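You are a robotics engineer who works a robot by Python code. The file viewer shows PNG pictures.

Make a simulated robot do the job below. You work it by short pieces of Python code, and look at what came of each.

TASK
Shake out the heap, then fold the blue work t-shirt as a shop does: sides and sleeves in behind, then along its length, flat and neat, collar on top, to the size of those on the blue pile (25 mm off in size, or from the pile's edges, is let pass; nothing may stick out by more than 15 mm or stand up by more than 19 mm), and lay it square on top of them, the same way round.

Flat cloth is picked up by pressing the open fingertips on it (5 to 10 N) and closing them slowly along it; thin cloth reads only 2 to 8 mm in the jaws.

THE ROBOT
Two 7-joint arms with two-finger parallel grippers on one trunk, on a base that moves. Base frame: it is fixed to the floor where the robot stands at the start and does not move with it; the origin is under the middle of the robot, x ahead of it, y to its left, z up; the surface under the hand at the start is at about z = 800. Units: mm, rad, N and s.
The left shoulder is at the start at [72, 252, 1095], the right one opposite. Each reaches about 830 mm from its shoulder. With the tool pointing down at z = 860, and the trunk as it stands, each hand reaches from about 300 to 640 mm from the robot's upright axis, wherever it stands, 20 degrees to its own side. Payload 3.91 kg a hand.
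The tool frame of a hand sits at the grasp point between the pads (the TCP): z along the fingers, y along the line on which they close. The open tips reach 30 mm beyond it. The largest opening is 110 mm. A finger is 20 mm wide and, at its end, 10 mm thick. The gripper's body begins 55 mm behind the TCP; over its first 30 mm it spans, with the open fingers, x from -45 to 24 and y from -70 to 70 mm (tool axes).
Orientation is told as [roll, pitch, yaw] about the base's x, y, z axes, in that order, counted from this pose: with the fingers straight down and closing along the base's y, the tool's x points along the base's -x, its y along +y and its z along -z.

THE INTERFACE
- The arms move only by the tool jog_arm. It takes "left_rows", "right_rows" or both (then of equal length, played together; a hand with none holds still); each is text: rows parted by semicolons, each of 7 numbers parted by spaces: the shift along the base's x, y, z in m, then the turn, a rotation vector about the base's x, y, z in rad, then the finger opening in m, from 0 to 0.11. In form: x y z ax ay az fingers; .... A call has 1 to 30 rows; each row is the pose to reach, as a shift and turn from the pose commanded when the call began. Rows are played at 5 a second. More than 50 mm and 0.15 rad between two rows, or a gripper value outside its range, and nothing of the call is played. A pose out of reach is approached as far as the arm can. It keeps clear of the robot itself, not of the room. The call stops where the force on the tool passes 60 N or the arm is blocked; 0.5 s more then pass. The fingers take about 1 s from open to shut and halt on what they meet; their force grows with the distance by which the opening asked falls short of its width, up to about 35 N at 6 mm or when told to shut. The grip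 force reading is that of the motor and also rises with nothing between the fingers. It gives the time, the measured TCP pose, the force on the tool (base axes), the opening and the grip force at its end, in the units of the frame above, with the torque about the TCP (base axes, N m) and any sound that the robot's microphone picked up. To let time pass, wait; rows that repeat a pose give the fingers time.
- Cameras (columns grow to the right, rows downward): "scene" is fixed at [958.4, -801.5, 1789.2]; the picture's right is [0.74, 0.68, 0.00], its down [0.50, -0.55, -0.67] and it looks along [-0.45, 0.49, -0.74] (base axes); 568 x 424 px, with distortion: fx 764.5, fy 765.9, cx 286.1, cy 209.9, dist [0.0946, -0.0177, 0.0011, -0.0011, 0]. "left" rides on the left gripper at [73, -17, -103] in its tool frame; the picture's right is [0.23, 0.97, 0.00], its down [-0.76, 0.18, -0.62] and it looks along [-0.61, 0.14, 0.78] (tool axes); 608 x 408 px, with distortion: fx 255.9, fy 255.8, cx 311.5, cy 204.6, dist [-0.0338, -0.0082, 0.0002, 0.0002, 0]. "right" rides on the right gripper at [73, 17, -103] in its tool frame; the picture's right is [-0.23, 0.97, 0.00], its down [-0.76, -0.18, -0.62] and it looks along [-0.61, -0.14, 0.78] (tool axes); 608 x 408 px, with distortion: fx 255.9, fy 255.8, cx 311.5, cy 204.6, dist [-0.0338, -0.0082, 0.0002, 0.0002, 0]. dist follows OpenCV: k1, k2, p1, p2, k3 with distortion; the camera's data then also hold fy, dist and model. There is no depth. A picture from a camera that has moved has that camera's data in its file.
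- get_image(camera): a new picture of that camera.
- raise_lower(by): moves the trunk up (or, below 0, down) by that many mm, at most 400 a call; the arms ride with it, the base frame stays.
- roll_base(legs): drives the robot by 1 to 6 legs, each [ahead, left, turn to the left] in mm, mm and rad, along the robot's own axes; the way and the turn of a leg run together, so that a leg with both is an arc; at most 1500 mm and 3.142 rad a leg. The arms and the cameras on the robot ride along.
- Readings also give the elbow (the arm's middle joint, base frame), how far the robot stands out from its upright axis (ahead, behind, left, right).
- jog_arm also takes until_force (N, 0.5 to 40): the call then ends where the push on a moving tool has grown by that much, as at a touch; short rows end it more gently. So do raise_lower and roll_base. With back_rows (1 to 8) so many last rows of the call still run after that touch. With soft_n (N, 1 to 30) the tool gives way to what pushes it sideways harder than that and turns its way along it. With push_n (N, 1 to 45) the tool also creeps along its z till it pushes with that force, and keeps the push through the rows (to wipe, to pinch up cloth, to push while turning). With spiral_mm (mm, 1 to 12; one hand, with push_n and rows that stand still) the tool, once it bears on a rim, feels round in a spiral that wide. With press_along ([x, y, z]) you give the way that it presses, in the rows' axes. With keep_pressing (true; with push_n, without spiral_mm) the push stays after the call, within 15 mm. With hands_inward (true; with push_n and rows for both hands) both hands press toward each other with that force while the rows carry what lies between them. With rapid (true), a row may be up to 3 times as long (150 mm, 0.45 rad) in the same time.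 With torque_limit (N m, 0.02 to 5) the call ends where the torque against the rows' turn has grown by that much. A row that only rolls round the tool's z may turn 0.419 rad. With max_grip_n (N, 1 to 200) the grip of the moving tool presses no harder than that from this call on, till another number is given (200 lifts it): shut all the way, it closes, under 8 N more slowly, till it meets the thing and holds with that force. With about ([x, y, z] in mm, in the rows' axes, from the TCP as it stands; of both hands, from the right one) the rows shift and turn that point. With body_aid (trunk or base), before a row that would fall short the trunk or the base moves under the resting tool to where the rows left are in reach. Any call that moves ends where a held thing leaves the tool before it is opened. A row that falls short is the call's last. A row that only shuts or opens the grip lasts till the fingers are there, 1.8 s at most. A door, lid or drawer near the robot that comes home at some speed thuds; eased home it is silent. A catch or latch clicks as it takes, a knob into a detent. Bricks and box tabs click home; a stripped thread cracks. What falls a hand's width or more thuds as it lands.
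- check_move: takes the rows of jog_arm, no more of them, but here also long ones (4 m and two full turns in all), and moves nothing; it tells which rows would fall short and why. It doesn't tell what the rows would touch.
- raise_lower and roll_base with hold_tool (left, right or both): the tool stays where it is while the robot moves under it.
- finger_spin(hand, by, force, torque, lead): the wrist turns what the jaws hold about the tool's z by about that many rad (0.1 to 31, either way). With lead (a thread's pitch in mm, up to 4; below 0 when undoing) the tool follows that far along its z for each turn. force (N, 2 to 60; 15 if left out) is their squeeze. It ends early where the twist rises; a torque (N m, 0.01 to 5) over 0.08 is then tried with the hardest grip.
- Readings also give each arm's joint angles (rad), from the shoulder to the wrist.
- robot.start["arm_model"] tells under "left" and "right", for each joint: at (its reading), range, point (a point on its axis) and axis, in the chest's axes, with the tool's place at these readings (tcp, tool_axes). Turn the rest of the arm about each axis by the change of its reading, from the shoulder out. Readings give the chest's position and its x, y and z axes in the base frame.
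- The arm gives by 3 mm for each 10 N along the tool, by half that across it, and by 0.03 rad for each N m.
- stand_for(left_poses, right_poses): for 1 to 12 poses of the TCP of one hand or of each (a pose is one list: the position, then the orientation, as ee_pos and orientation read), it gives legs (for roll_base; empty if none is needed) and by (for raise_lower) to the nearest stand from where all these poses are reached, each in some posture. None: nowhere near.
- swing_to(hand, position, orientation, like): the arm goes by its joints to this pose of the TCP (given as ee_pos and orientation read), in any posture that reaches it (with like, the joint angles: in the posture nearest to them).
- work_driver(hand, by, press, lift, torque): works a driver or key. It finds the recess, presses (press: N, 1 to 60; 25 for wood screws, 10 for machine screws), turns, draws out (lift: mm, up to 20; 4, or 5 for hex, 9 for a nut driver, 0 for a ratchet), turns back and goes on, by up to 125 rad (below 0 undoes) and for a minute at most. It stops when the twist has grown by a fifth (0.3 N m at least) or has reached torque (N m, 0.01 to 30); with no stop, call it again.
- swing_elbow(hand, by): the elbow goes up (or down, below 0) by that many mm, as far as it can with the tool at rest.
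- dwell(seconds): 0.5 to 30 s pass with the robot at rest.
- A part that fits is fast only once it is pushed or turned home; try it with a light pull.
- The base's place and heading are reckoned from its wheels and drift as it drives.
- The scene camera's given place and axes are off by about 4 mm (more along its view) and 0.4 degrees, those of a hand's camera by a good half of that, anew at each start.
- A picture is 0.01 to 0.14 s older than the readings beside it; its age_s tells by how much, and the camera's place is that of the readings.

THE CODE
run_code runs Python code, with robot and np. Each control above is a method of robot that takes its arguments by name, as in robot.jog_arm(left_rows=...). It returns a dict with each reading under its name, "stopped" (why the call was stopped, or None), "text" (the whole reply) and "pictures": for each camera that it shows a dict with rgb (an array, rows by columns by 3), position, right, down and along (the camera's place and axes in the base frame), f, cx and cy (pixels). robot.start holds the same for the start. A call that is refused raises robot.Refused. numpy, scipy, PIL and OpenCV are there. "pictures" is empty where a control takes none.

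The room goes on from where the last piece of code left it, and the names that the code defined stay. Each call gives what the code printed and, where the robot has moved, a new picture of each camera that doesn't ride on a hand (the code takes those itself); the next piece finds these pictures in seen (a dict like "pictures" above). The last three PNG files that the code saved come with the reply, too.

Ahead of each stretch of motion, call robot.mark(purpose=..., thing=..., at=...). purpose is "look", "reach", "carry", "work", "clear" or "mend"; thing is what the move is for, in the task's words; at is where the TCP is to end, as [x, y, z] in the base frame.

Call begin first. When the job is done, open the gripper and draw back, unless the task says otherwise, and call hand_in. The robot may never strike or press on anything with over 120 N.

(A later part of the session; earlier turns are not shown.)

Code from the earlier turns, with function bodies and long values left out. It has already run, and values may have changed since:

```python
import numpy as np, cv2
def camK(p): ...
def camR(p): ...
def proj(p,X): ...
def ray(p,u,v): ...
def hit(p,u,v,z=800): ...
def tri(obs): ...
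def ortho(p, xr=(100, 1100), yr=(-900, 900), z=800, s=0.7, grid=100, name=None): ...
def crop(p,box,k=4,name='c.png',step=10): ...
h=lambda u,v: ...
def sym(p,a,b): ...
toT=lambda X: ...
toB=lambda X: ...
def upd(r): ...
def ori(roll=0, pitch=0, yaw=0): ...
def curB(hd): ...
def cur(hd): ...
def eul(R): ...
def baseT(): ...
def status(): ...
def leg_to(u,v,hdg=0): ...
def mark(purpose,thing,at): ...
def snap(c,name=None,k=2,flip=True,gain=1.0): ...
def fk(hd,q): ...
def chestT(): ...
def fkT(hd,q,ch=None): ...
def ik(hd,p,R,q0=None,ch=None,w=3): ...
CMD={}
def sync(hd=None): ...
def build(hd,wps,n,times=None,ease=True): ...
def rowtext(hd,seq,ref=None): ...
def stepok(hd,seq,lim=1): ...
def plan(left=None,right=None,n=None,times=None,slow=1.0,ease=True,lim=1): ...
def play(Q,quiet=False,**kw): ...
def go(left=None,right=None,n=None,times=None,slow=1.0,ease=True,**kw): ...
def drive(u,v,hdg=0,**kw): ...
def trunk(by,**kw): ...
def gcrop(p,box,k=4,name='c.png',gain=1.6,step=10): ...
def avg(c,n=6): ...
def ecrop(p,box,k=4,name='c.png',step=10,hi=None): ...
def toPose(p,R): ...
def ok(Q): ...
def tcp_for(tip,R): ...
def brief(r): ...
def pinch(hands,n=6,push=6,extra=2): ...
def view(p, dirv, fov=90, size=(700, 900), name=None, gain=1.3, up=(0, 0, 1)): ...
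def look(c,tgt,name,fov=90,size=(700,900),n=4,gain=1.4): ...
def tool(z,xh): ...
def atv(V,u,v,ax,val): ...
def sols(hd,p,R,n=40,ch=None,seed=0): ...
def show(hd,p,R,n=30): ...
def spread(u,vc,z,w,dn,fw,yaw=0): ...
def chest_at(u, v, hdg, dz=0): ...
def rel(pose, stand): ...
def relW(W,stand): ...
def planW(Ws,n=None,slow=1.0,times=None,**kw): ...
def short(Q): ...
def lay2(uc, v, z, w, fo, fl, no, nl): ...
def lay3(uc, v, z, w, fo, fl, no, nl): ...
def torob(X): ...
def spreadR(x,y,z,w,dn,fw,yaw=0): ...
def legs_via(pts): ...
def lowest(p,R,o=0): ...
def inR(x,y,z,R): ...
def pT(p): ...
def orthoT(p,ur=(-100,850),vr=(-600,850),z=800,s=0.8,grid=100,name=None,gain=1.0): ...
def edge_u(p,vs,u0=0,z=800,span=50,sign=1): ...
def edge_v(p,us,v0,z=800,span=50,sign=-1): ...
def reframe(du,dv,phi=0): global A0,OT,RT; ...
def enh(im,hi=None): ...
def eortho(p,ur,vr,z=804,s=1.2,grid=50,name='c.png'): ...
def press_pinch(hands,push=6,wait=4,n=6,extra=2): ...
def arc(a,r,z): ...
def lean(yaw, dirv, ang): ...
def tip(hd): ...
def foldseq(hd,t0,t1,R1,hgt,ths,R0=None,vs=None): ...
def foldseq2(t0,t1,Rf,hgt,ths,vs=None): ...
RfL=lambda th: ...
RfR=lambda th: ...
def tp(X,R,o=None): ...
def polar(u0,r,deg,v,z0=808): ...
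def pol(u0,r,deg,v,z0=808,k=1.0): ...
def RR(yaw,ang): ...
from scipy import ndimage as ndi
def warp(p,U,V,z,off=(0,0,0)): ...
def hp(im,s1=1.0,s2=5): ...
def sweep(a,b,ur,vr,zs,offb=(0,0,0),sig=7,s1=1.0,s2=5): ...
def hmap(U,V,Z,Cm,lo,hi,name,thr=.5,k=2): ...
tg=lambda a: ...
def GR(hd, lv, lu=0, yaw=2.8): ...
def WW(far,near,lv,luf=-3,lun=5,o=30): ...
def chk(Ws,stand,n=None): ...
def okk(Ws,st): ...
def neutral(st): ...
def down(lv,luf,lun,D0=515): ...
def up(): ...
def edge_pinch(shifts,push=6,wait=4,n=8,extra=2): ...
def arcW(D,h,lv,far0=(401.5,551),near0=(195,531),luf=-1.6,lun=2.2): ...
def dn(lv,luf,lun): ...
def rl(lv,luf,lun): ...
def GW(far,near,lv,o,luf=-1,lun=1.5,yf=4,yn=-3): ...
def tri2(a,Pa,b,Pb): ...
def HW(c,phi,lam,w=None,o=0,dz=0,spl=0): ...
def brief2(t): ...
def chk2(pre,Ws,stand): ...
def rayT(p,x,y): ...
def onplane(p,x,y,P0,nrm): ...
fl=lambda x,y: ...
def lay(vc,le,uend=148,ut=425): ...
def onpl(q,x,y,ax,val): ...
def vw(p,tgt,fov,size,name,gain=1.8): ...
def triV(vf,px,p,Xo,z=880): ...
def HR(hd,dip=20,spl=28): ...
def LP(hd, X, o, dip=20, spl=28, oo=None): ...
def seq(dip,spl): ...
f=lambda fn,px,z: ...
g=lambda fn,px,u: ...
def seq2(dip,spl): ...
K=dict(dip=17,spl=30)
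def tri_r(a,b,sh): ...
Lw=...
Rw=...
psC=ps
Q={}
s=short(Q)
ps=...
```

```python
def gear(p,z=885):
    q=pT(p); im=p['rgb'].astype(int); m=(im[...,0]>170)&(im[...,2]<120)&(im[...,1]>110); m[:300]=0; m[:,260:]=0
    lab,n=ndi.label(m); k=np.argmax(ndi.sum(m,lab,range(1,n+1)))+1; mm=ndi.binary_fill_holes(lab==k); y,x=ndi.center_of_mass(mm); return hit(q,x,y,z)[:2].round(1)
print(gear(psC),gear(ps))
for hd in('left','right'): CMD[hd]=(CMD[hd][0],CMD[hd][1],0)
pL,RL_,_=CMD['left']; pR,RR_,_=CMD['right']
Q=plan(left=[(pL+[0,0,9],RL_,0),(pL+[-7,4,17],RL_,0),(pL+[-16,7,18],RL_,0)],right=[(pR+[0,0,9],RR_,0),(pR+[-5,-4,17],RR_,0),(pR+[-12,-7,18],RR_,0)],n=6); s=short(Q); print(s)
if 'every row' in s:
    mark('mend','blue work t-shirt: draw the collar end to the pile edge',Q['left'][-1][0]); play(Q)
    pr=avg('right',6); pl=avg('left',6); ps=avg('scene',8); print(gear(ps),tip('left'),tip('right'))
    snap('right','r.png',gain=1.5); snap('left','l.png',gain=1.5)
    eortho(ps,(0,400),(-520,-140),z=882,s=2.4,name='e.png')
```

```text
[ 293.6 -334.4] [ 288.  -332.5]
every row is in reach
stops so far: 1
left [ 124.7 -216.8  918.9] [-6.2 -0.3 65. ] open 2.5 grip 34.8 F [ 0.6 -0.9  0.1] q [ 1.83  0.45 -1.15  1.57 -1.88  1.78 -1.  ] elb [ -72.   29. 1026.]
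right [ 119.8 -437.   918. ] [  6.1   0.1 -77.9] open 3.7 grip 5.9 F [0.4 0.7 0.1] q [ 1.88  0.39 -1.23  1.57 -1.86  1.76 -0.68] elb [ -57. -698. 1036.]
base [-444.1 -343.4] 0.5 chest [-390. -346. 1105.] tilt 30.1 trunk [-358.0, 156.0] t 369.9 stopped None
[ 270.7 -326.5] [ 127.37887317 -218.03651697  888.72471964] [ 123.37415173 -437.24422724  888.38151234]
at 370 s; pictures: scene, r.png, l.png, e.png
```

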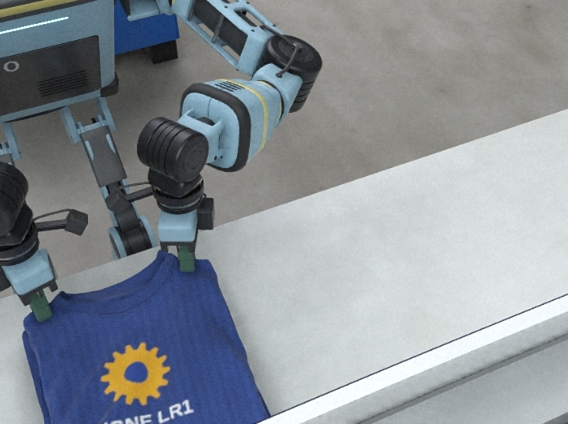

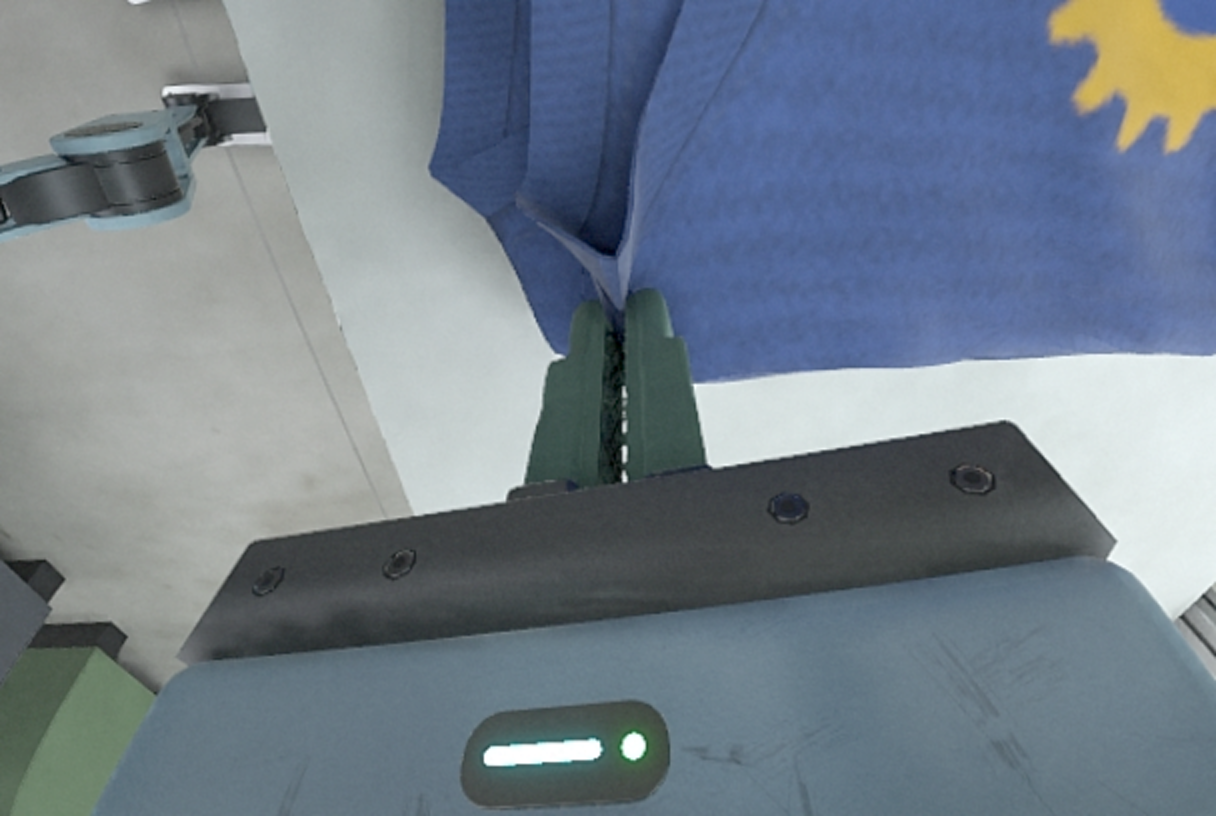

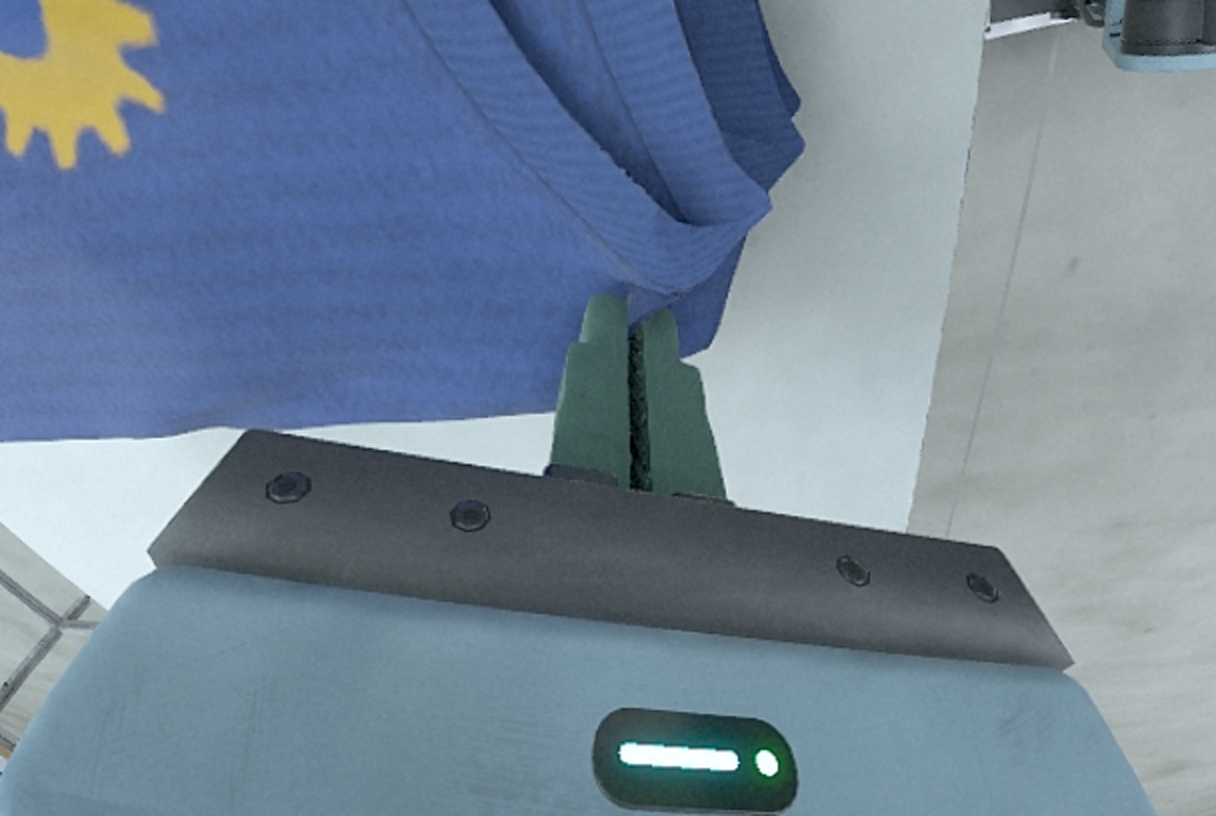

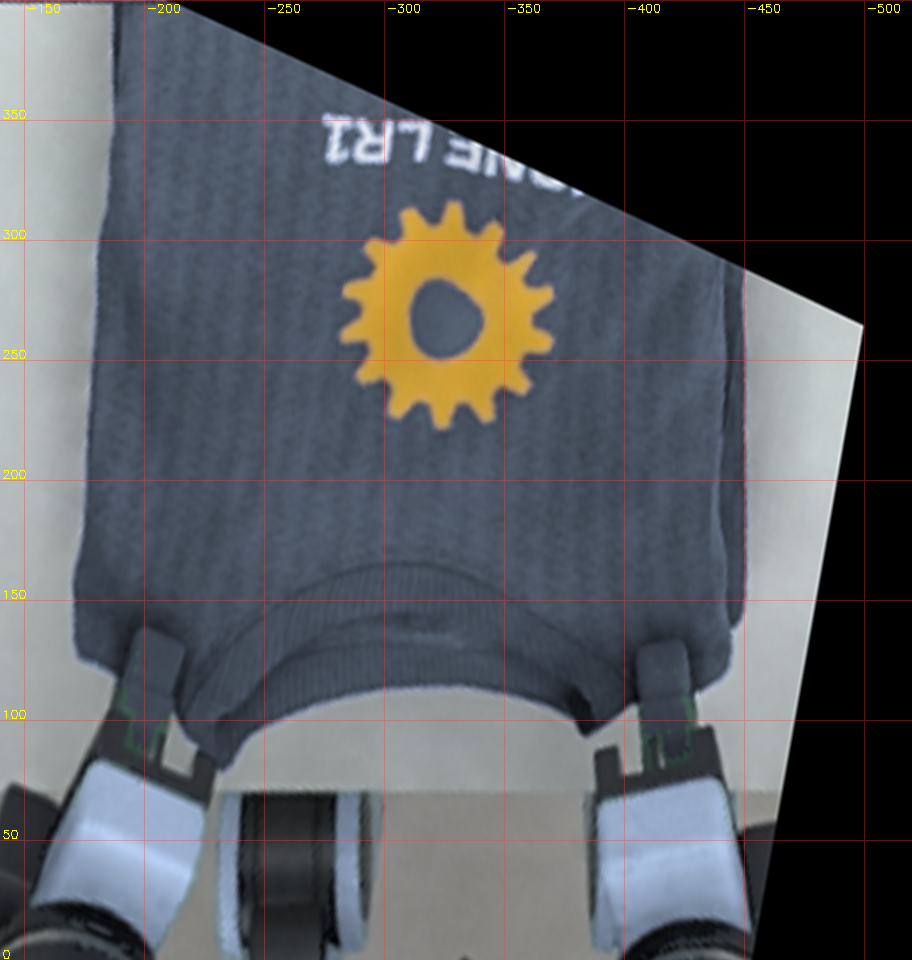

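```python
S=pT(ps)
def triS(p,px,Xs,z=882,off=(0,0,0)):
    q=pT(p); S2=dict(S); S2['position']=np.array(S['position'])+off; ub=proj(S,np.array([[Xs[0],Xs[1],z]],float))[0]
    X,e=tri([(q,*fl(*px)),(S2,*ub)]); return X.round(1),round(float(e[0]),1)
# pile tips: hand camera rays at their known height
for nm,p,px in(('pile L',pl,(803,146)),('pile R',pr,(431,170))): print(nm,hit(pT(p),*fl(*px),847).round(1))
for off in((0,-18,0),):
    print('my L',triS(pl,(771,205),(80,-232),off=off),'my R',triS(pr,(517,200),(93,-383),off=off))
eortho(pl,(40,260),(-340,-170),z=888,s=4,grid=25,name='c.png'); eortho(pr,(40,260),(-480,-310),z=888,s=4,grid=25,name='d.png')
```

```text
pile L [  70.6 -249.1  847. ]
pile R [  67.5 -398.9  847. ]
my L (array([  86.3, -248.7,  891.1]), 2.6) my R (array([  96.1, -400.2,  885.3]), 0.7)
at 370 s; pictures: c.png, d.png
```

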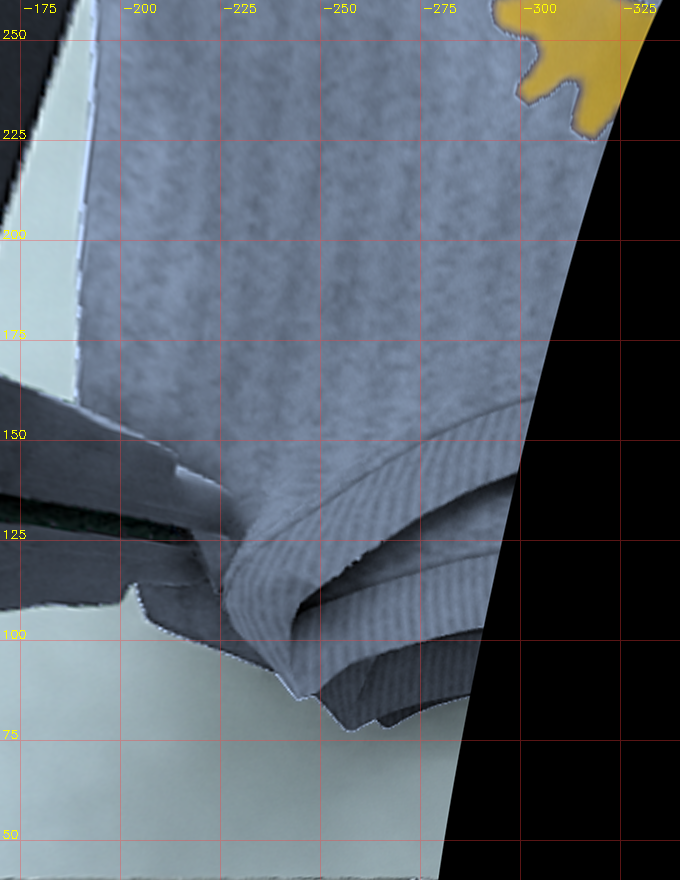

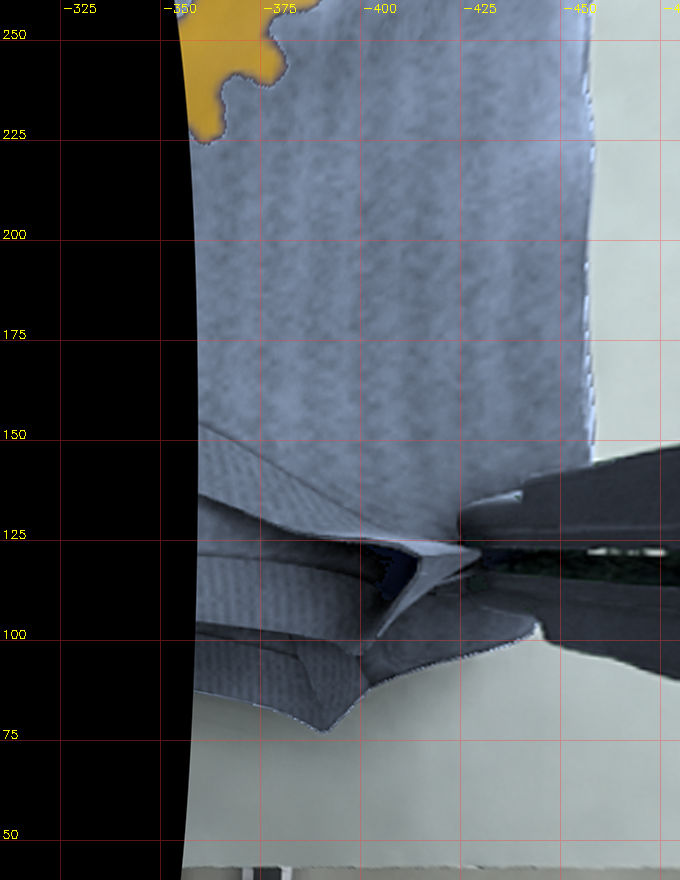

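```python
Q={}
for hd,sh,top in(('left',[-3,0,-2],([150,-225,1180],ori(0,2,25),20)),('right',[-7,-1,-2],([150,-430,1180],ori(0,2,-25),20))):
    p,R,o=CMD[hd]; fw=R[:,1]*np.sign(R[0,1]); fw=np.array([fw[0],fw[1],0]); p1=p+sh
    Q[hd]=[(p1,R,0),(p1,R,0),(p1-fw*7,R,18),(p1-fw*16,R,36),(p1-fw*24,R,52),(p1-fw*25+[0,0,12],R,54),(p1-fw*25+[0,0,45],R,54)]
s=short(Q); print(s)
if 'every row' in s:
    mark('clear','blue work t-shirt',Q['left'][-1][0]); play(Q)
    pr=avg('right',10); pl=avg('left',10); ps=avg('scene',8); print(gear(ps))
    eortho(pl,(40,300),(-340,-160),z=882,s=3.6,grid=25,name='c.png'); eortho(pr,(40,300),(-490,-310),z=882,s=3.6,grid=25,name='d.png')
    ecrop(ps,(0,200,280,424),k=4,name='e.png',step=1000)
```

```text
every row is in reach
stops so far: 1
left [  99.  -206.2  962.4] [-5.9 -0.3 64.8] open 54.1 grip 0.1 F [ 0.2  0.2 -0.1] q [ 1.97  0.53 -1.23  1.68 -1.72  1.78 -0.91] elb [ -76.   54. 1068.]
right [  88.5 -444.2  961.8] [  6.    0.4 -77.9] open 53.6 grip 0.0 F [-0.1 -0.4 -0.1] q [ 2.01  0.47 -1.29  1.7  -1.7   1.76 -0.58] elb [ -61. -720. 1077.]
base [-444.  -343.4] 0.5 chest [-390. -346. 1105.] tilt 30.1 trunk [-358.0, 156.0] t 372.4 stopped None
[ 272.8 -332.7]
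at 372 s; pictures: scene, c.png, d.png, e.png
```

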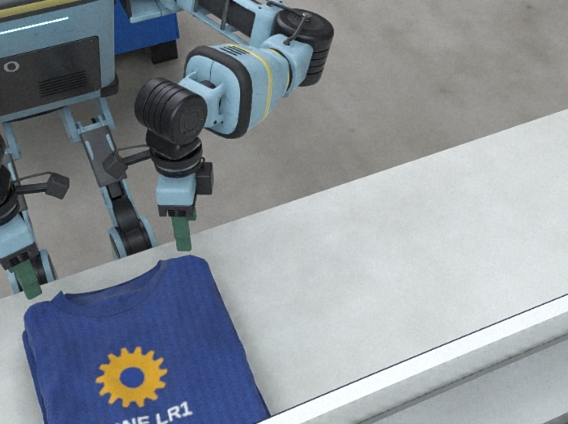

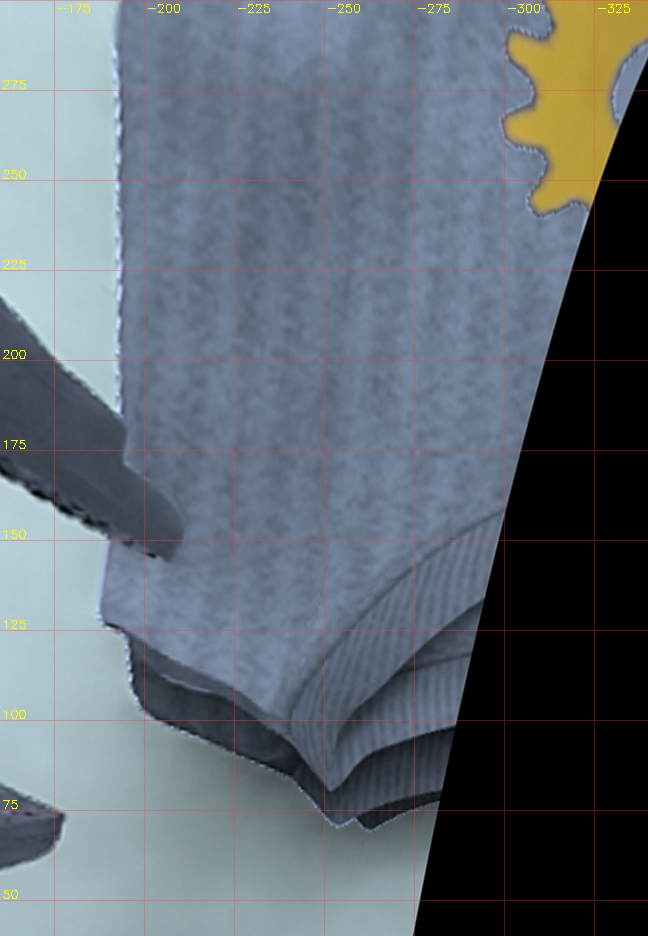

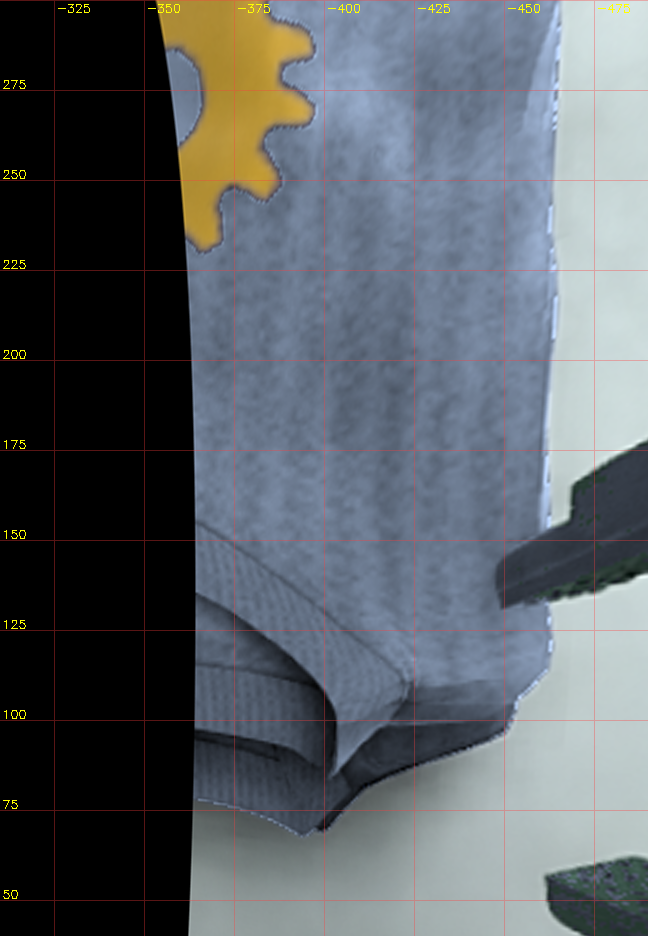

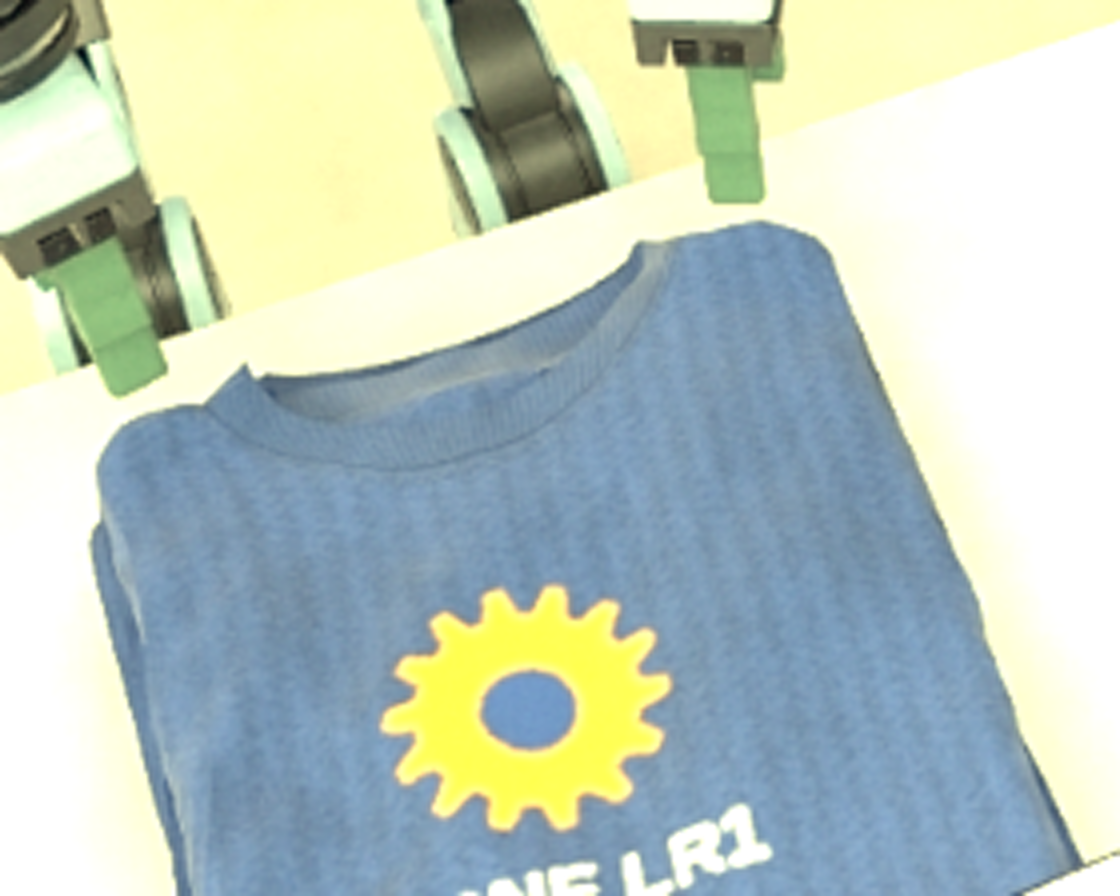

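```python
prD,plD=pr,pl
sync()
Q=plan(left=[([135,-195,1190],ori(0,2,15),0)],right=[([130,-462,1190],ori(0,2,-17),0)]); s=short(Q); print(s,len(Q['left']))
if 'every row' in s:
    mark('look','folded blue work t-shirt on the blue pile',[135,-195,1190]); play(Q)
    pr=avg('right',20); pl=avg('left',20); ps=avg('scene',10); prE,plE,psE=pr,pl,ps
    eortho(pr,(30,470),(-520,-140),z=882,s=2.2,name='c.png'); eortho(pl,(30,470),(-520,-140),z=882,s=2.2,name='d.png')
    best=[]
    for du in(3,4,5,6,7,8):
        U,V,Z,Cm=sweep(pr,pl,(180,380),(-420,-230),np.arange(870,910,1.5),offb=(du,0,0),sig=6); best.append((Cm.mean().round(3),du,np.median(Z)))
    print(best); du=max(best)[1]
    U,V,Z,Cm=sweep(pr,pl,(60,450),(-485,-170),np.arange(850,920,1.),offb=(du,0,0),sig=5)
    hmap(U,V,Z,Cm,865,915,'e.png',thr=.5,k=3)
```

```text
every row is in reach 9
stops so far: 1
left [ 134.3 -195.5 1190.7] [-0.1  2.1 15.3] open 0.0 grip 27.2 F [0.2 0.3 0. ] q [ 2.63  0.27 -1.62  0.93 -1.17  1.96 -2.15] elb [ -91.  -31. 1259.]
right [ 129.2 -461.8 1189.9] [  0.1   1.7 -16.9] open 0.0 grip 24.9 F [ 0.2 -0.1  0. ] q [ 2.6   0.24 -1.55  0.96 -1.2   1.97 -2.04] elb [ -81. -645. 1254.]
base [-444.1 -343.4] 0.5 chest [-390. -346. 1104.] tilt 30.2 trunk [-358.0, 156.0] t 374.7 stopped None
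[(np.float32(0.611), 3, np.float64(894.0)), (np.float32(0.717), 4, np.float64(895.5)), (np.float32(0.831), 5, np.float64(895.5)), (np.float32(0.899), 6, np.float64(895.5)), (np.float32(0.892), 7, np.float64(895.5)), (np.float32(0.824), 8, np.float64(895.5))]
at 375 s; pictures: scene, c.png, d.png, e.png
```

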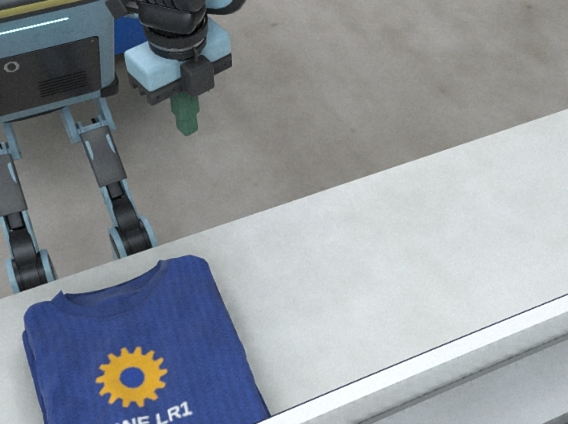

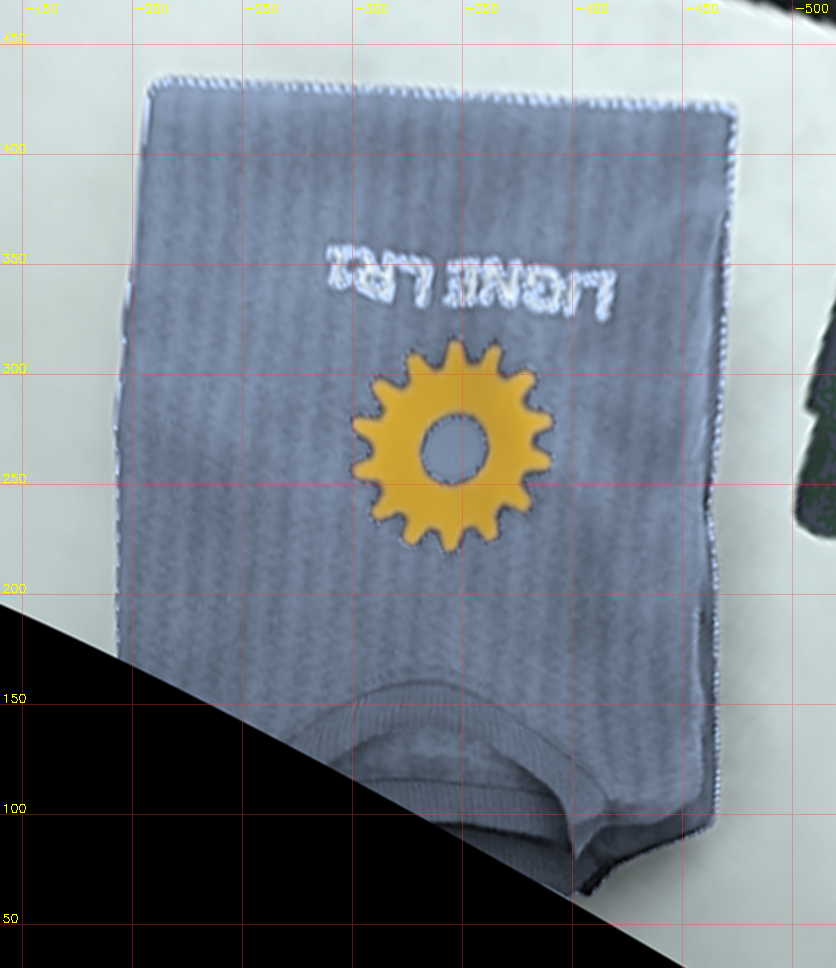

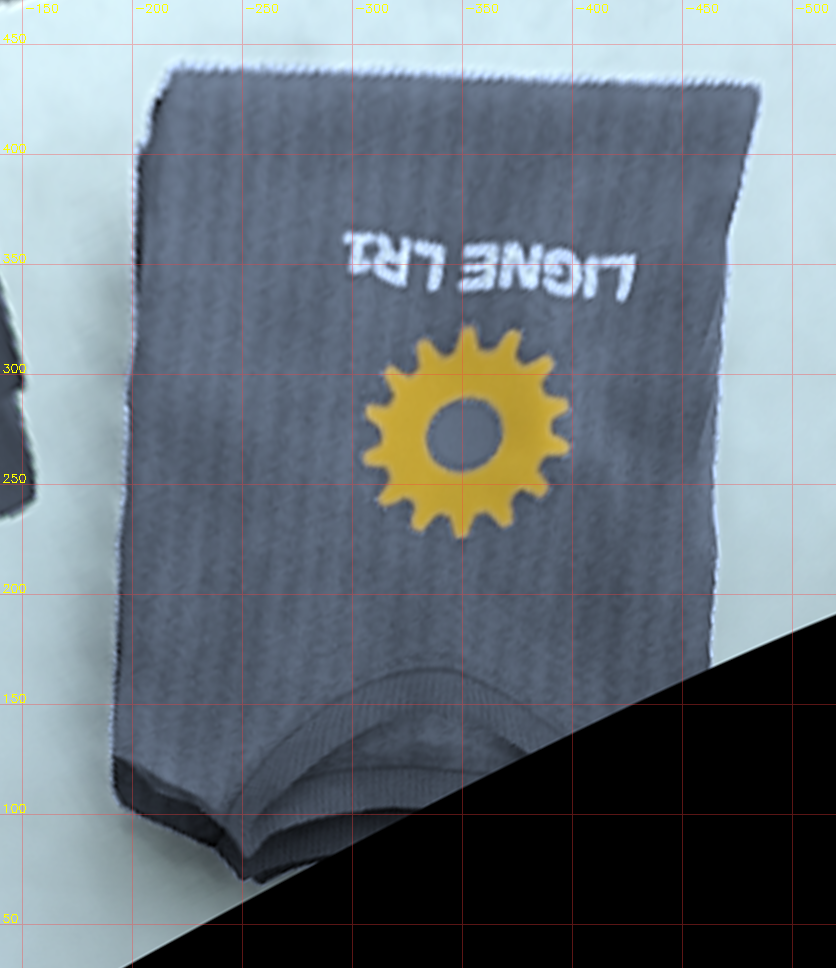

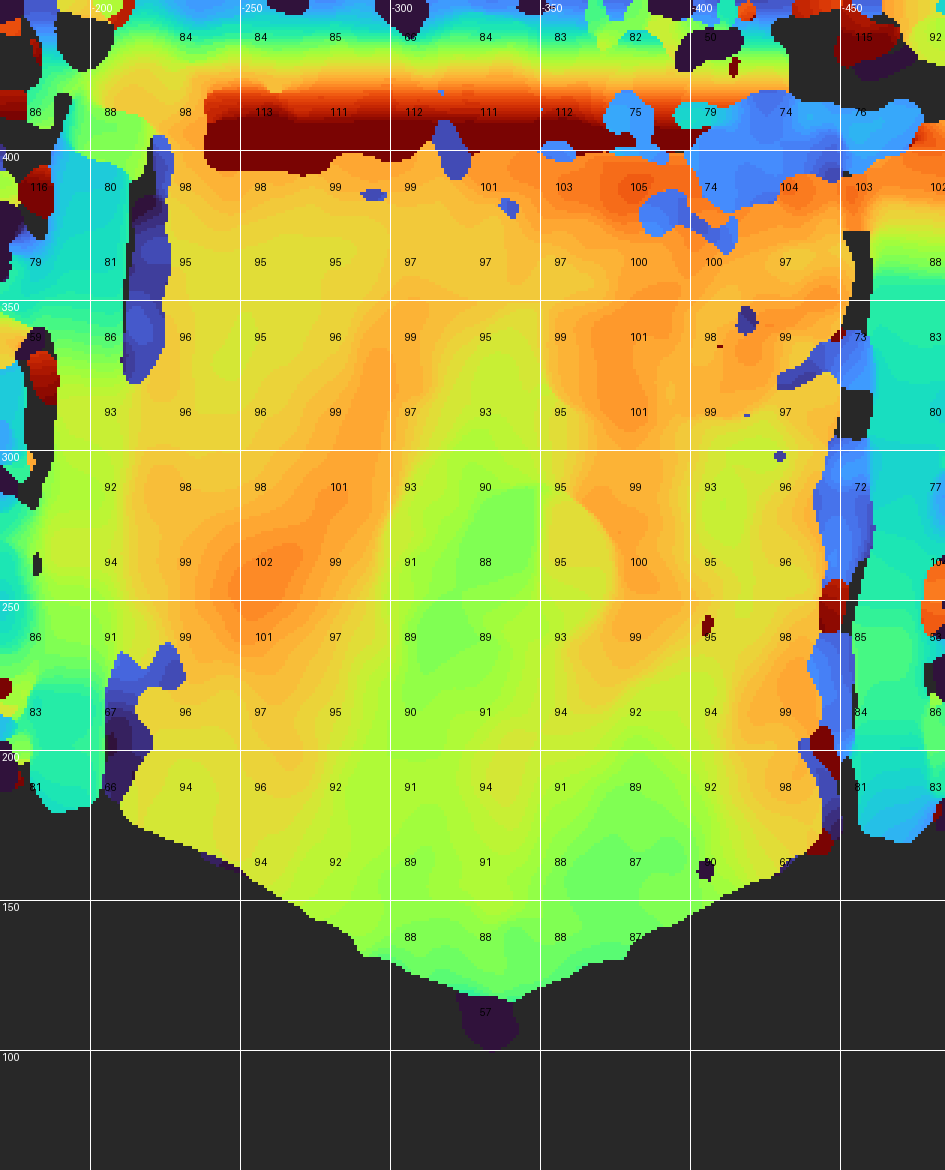

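```python
for ur,vr in(((240,330),(-170,-110)),((330,420),(-560,-500)),((200,280),(-490,-475)),((500,560),(-400,-250)),((500,560),(-250,-150)),((500,560),(-500,-400))):
    best=None
    for du_ in(4,6,8,10):
        U,V,Z,Cm=sweep(prE,plE,ur,vr,np.arange(790,840,1.),offb=(du_,0,0),sig=14,s1=2.5,s2=12)
        if best is None or Cm.mean()>best[0]: best=(round(float(Cm.mean()),2),du_,float(np.median(Z)),float(Z.std().round(1)))
    print(ur,vr,best)
# shoulders: the same camera from two heights
for a,b,vr,nm in((plD,plE,(-310,-175),'c.png'),(prD,prE,(-480,-345),'d.png')):
    U,V,Z,Cm=sweep(a,b,(60,300),vr,np.arange(845,915,1.),sig=4,s1=1.2,s2=5); hmap(U,V,Z,Cm,860,905,nm,thr=.5,k=4)
```

```text
(240, 330) (-170, -110) (0.29, 10, 837.0, 15.2)
(330, 420) (-560, -500) (0.48, 8, 835.0, 4.0)
(200, 280) (-490, -475) (0.89, 10, 801.0, 19.9)
(500, 560) (-400, -250) (0.89, 10, 804.0, 13.4)
(500, 560) (-250, -150) (0.72, 8, 799.0, 5.4)
(500, 560) (-500, -400) (0.49, 10, 790.0, 19.2)
at 375 s; pictures: c.png, d.png
```

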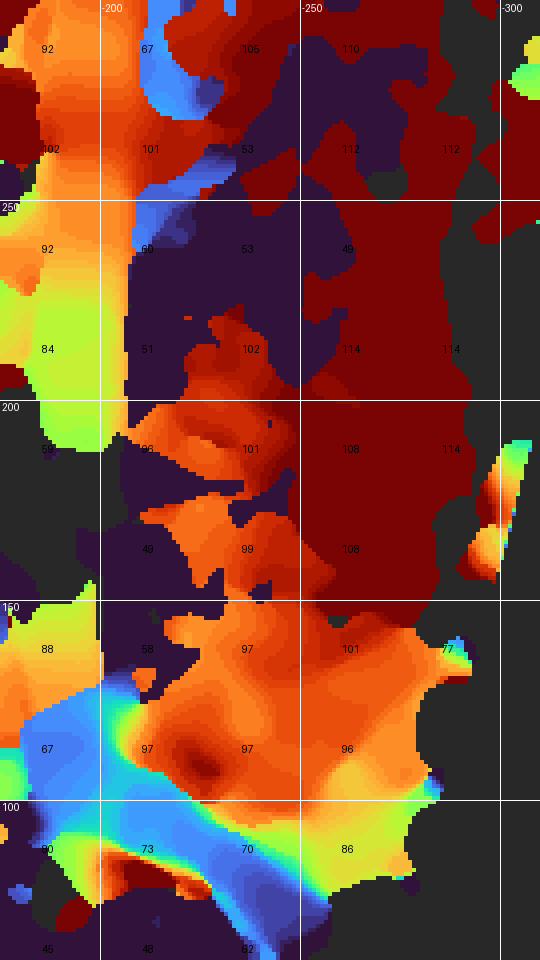

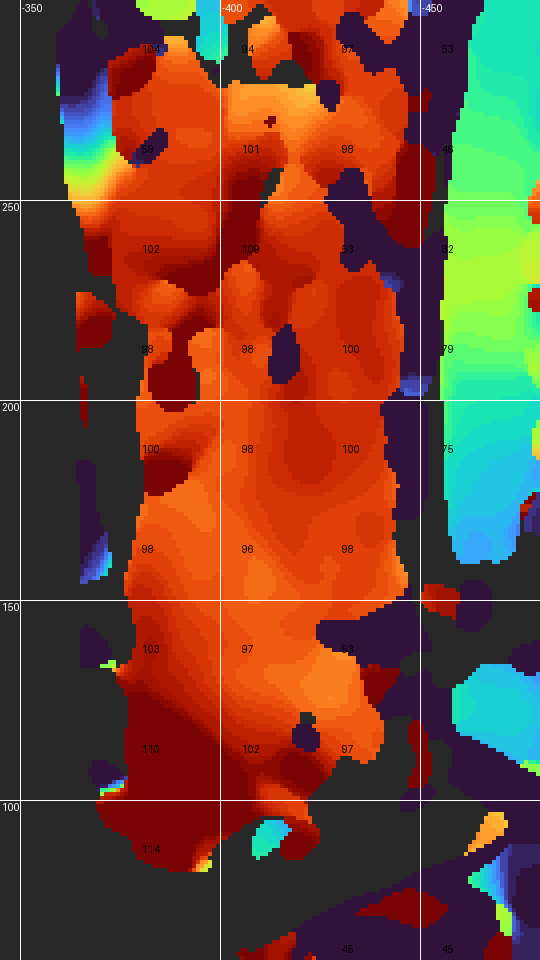

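```python
eortho(psE,(50,230),(-470,-150),z=882,s=3.6,grid=25,name='e.png')
outs=[]
for p,vr in((plE,(-330,-180)),(prE,(-475,-320))):
    best=None
    for du_ in(-4,-2,0,2,4,6):
        for dv_ in(14,16,18,20,22):
            U,V,Z,Cm=sweep(p,psE,(150,300),(vr[0]+15,vr[1]-25),np.arange(872,905,1.5),offb=(du_,dv_,0),sig=7,s1=1.5,s2=6)
            if best is None or Cm.mean()>best[0]: best=(round(float(Cm.mean()),3),du_,dv_,float(np.median(Z)))
    print(best); outs.append(best)
for (p,vr,nm),off in zip(((plE,(-345,-180),'c.png'),(prE,(-475,-310),'d.png')),((2,19,0),(6,19,0))):
    U,V,Z,Cm=sweep(p,psE,(70,330),vr,np.arange(860,915,1.),offb=off,sig=6,s1=1.5,s2=6); hmap(U,V,Z,Cm,865,905,nm,thr=.45,k=3)
```

```text
(0.886, 6, 16, 891.5)
(0.799, 0, 14, 879.5)
at 375 s; pictures: e.png, c.png, d.png
```

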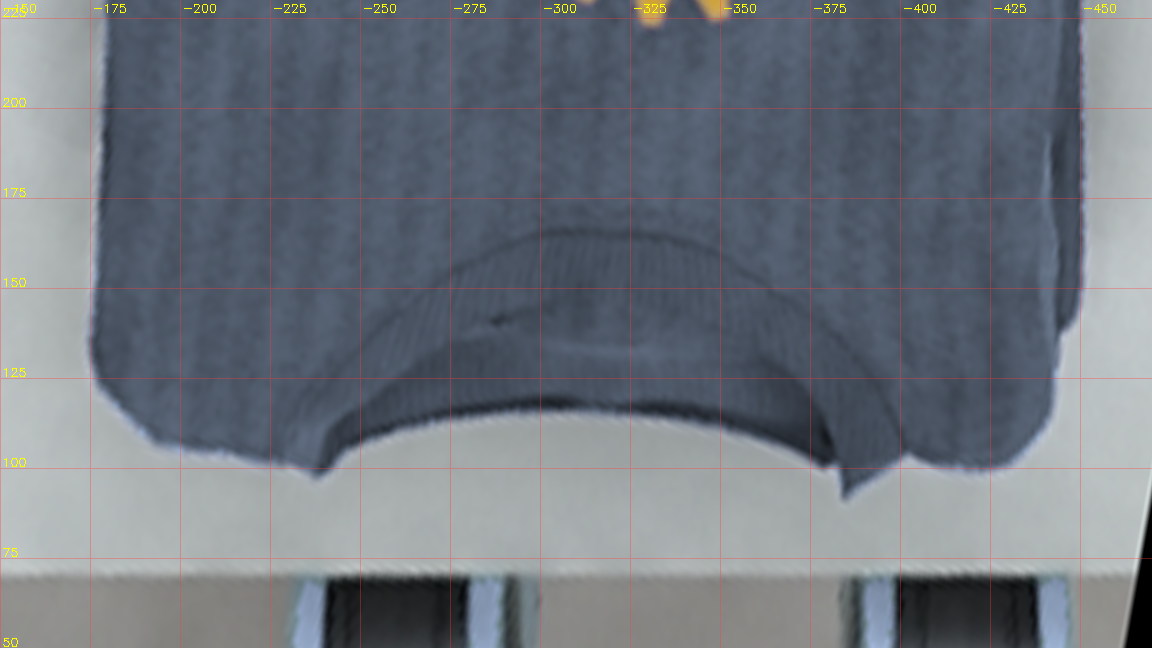

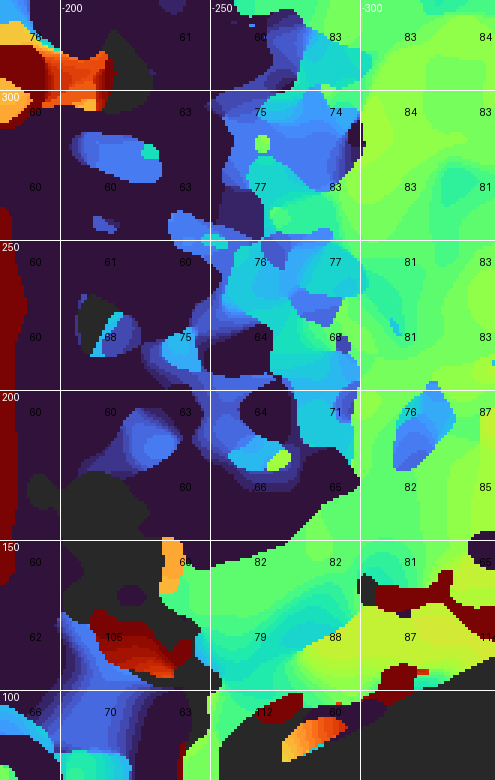

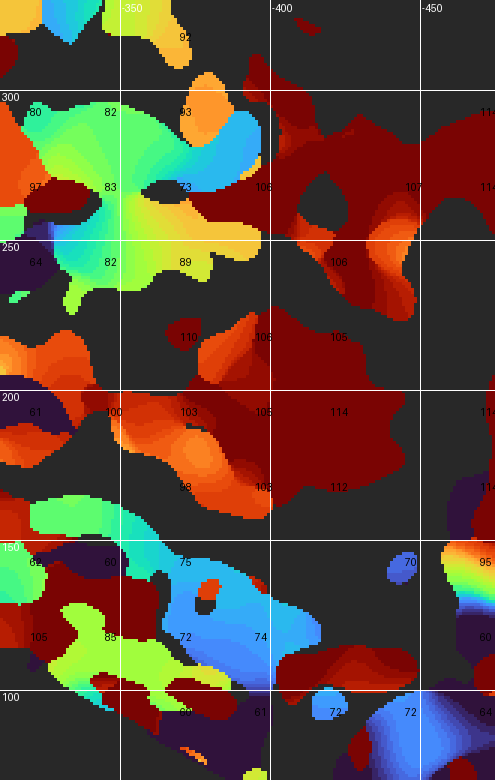

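```python
sync()
RLp=lean(8,(1,0),14); RRp=lean(-8,(1,0),8)
Lw=[tp([235,-245,985],RLp,40),tp([258,-255,902],RLp,40)]; Rw=[tp([195,-440,985],RRp,20),tp([212,-433,902],RRp,20)]
Q=plan(left=Lw,right=Rw); s=short(Q); print(s,len(Q['left']))
def pat(hands,push=5,n=10):
    Q={hd:[CMD[hd]]*n for hd in hands}; r=play(Q,push_n=push); sync(); print({hd:tip(hd).round(1) for hd in hands}); return r
print(short({'left':[Lw[0],Lw[1],tp([265,-255,868],RLp,40)],'right':[Rw[0],Rw[1],tp([216,-433,868],RRp,20)]}))
```

```text
every row is in reach 8
every row is in reach
at 375 s; pictures: scene
```

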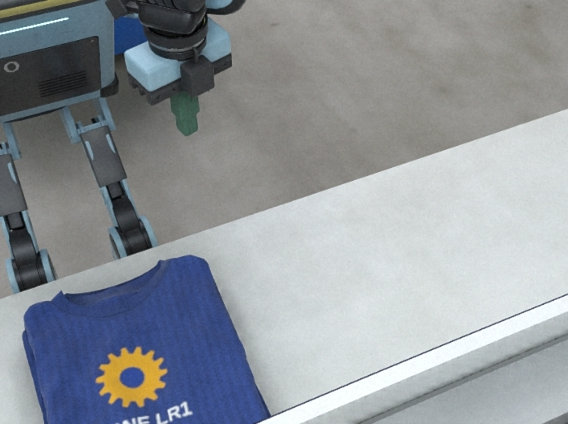

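```python
mark('work','blue work t-shirt: pat it flat',Lw[-1][0]); play(Q,quiet=True)
Q=plan(left=[tp([258,-255,868],RLp,40)],right=[tp([212,-433,868],RRp,20)],n=4); r=play(Q,until_force=5); print(tip('left'),tip('right'))
sync()
Q=plan(left=[tp([258,-255,915],RLp,40),([135,-195,1190],ori(0,2,15),0)],right=[tp([212,-433,915],RRp,20),([130,-462,1190],ori(0,2,-17),0)]); s=short(Q); print(s)
if 'every row' in s:
    mark('clear','blue work t-shirt',[135,-195,1190]); play(Q)
    pr=avg('right',20); pl=avg('left',20); ps=avg('scene',10)
    U,V,Z0,C0=sweep(prE,plE,(60,450),(-485,-170),np.arange(875,915,1.),offb=(6.4,0,0),sig=5)
    U,V,Z,Cm=sweep(pr,pl,(60,450),(-485,-170),np.arange(875,915,1.),offb=(6.4,0,0),sig=5)
    hmap(U,V,Z,Cm,865,915,'c.png',thr=.5,k=3); hmap(U,V,Z-Z0+800,np.minimum(C0,Cm),790,810,'d.png',thr=.5,k=3)
    print(gear(psE),gear(ps))
```

```text
stops so far: 1
stops so far: 1
stopped in row 4 (left hand): the force on the tool changed by as much as was asked; the commanded pose now lies on the row's line, as far along as the tool got
left [ 251.7 -254.7  907.1] [ -1.8 -14.    8.3] open 40.5 grip 0.1 F [0.6 0.4 3.1] q [ 2.19  0.14 -1.8   0.9  -1.54  1.29 -2.24] elb [ -41.  -73. 1118.]
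right [ 207.9 -433.1  906.4] [ 0.9 -8.  -8. ] open 18.6 grip 0.0 F [ 0.2 -0.1  1.6] q [ 2.19  0.24 -1.73  1.1  -1.54  1.4  -2.13] elb [ -41. -645. 1117.]
base [-444.1 -343.5] 0.5 chest [-390. -346. 1103.] tilt 30.2 trunk [-357.0, 157.0] t 378.7 stopped stopped in row 4 (left hand): the force on the tool changed by as much as was asked; the commanded pose now lies on the row's line, as far along as the tool got
[ 259.04199096 -254.53790907  878.00260501] [ 212.07335105 -433.21235837  876.69269106]
every row is in reach
stops so far: 1
left [ 134.6 -194.9 1188.4] [-0.   1.9 15. ] open 0.0 grip 23.8 F [ 0.3  0.5 -0.1] q [ 2.62  0.28 -1.61  0.94 -1.18  1.96 -2.15] elb [ -90.  -29. 1256.]
right [ 130.8 -462.1 1189.5] [  0.2   2.1 -17. ] open 0.0 grip 25.6 F [-0.1 -0.3  0. ] q [ 2.6   0.23 -1.55  0.94 -1.2   1.98 -2.05] elb [ -81. -643. 1253.]
base [-444.1 -343.4] 0.5 chest [-390. -346. 1103.] tilt 30.3 trunk [-357.0, 157.0] t 380.8 stopped None
[ 272.8 -332.7] [ 272.7 -332.9]
at 381 s; pictures: scene, c.png, d.png
```

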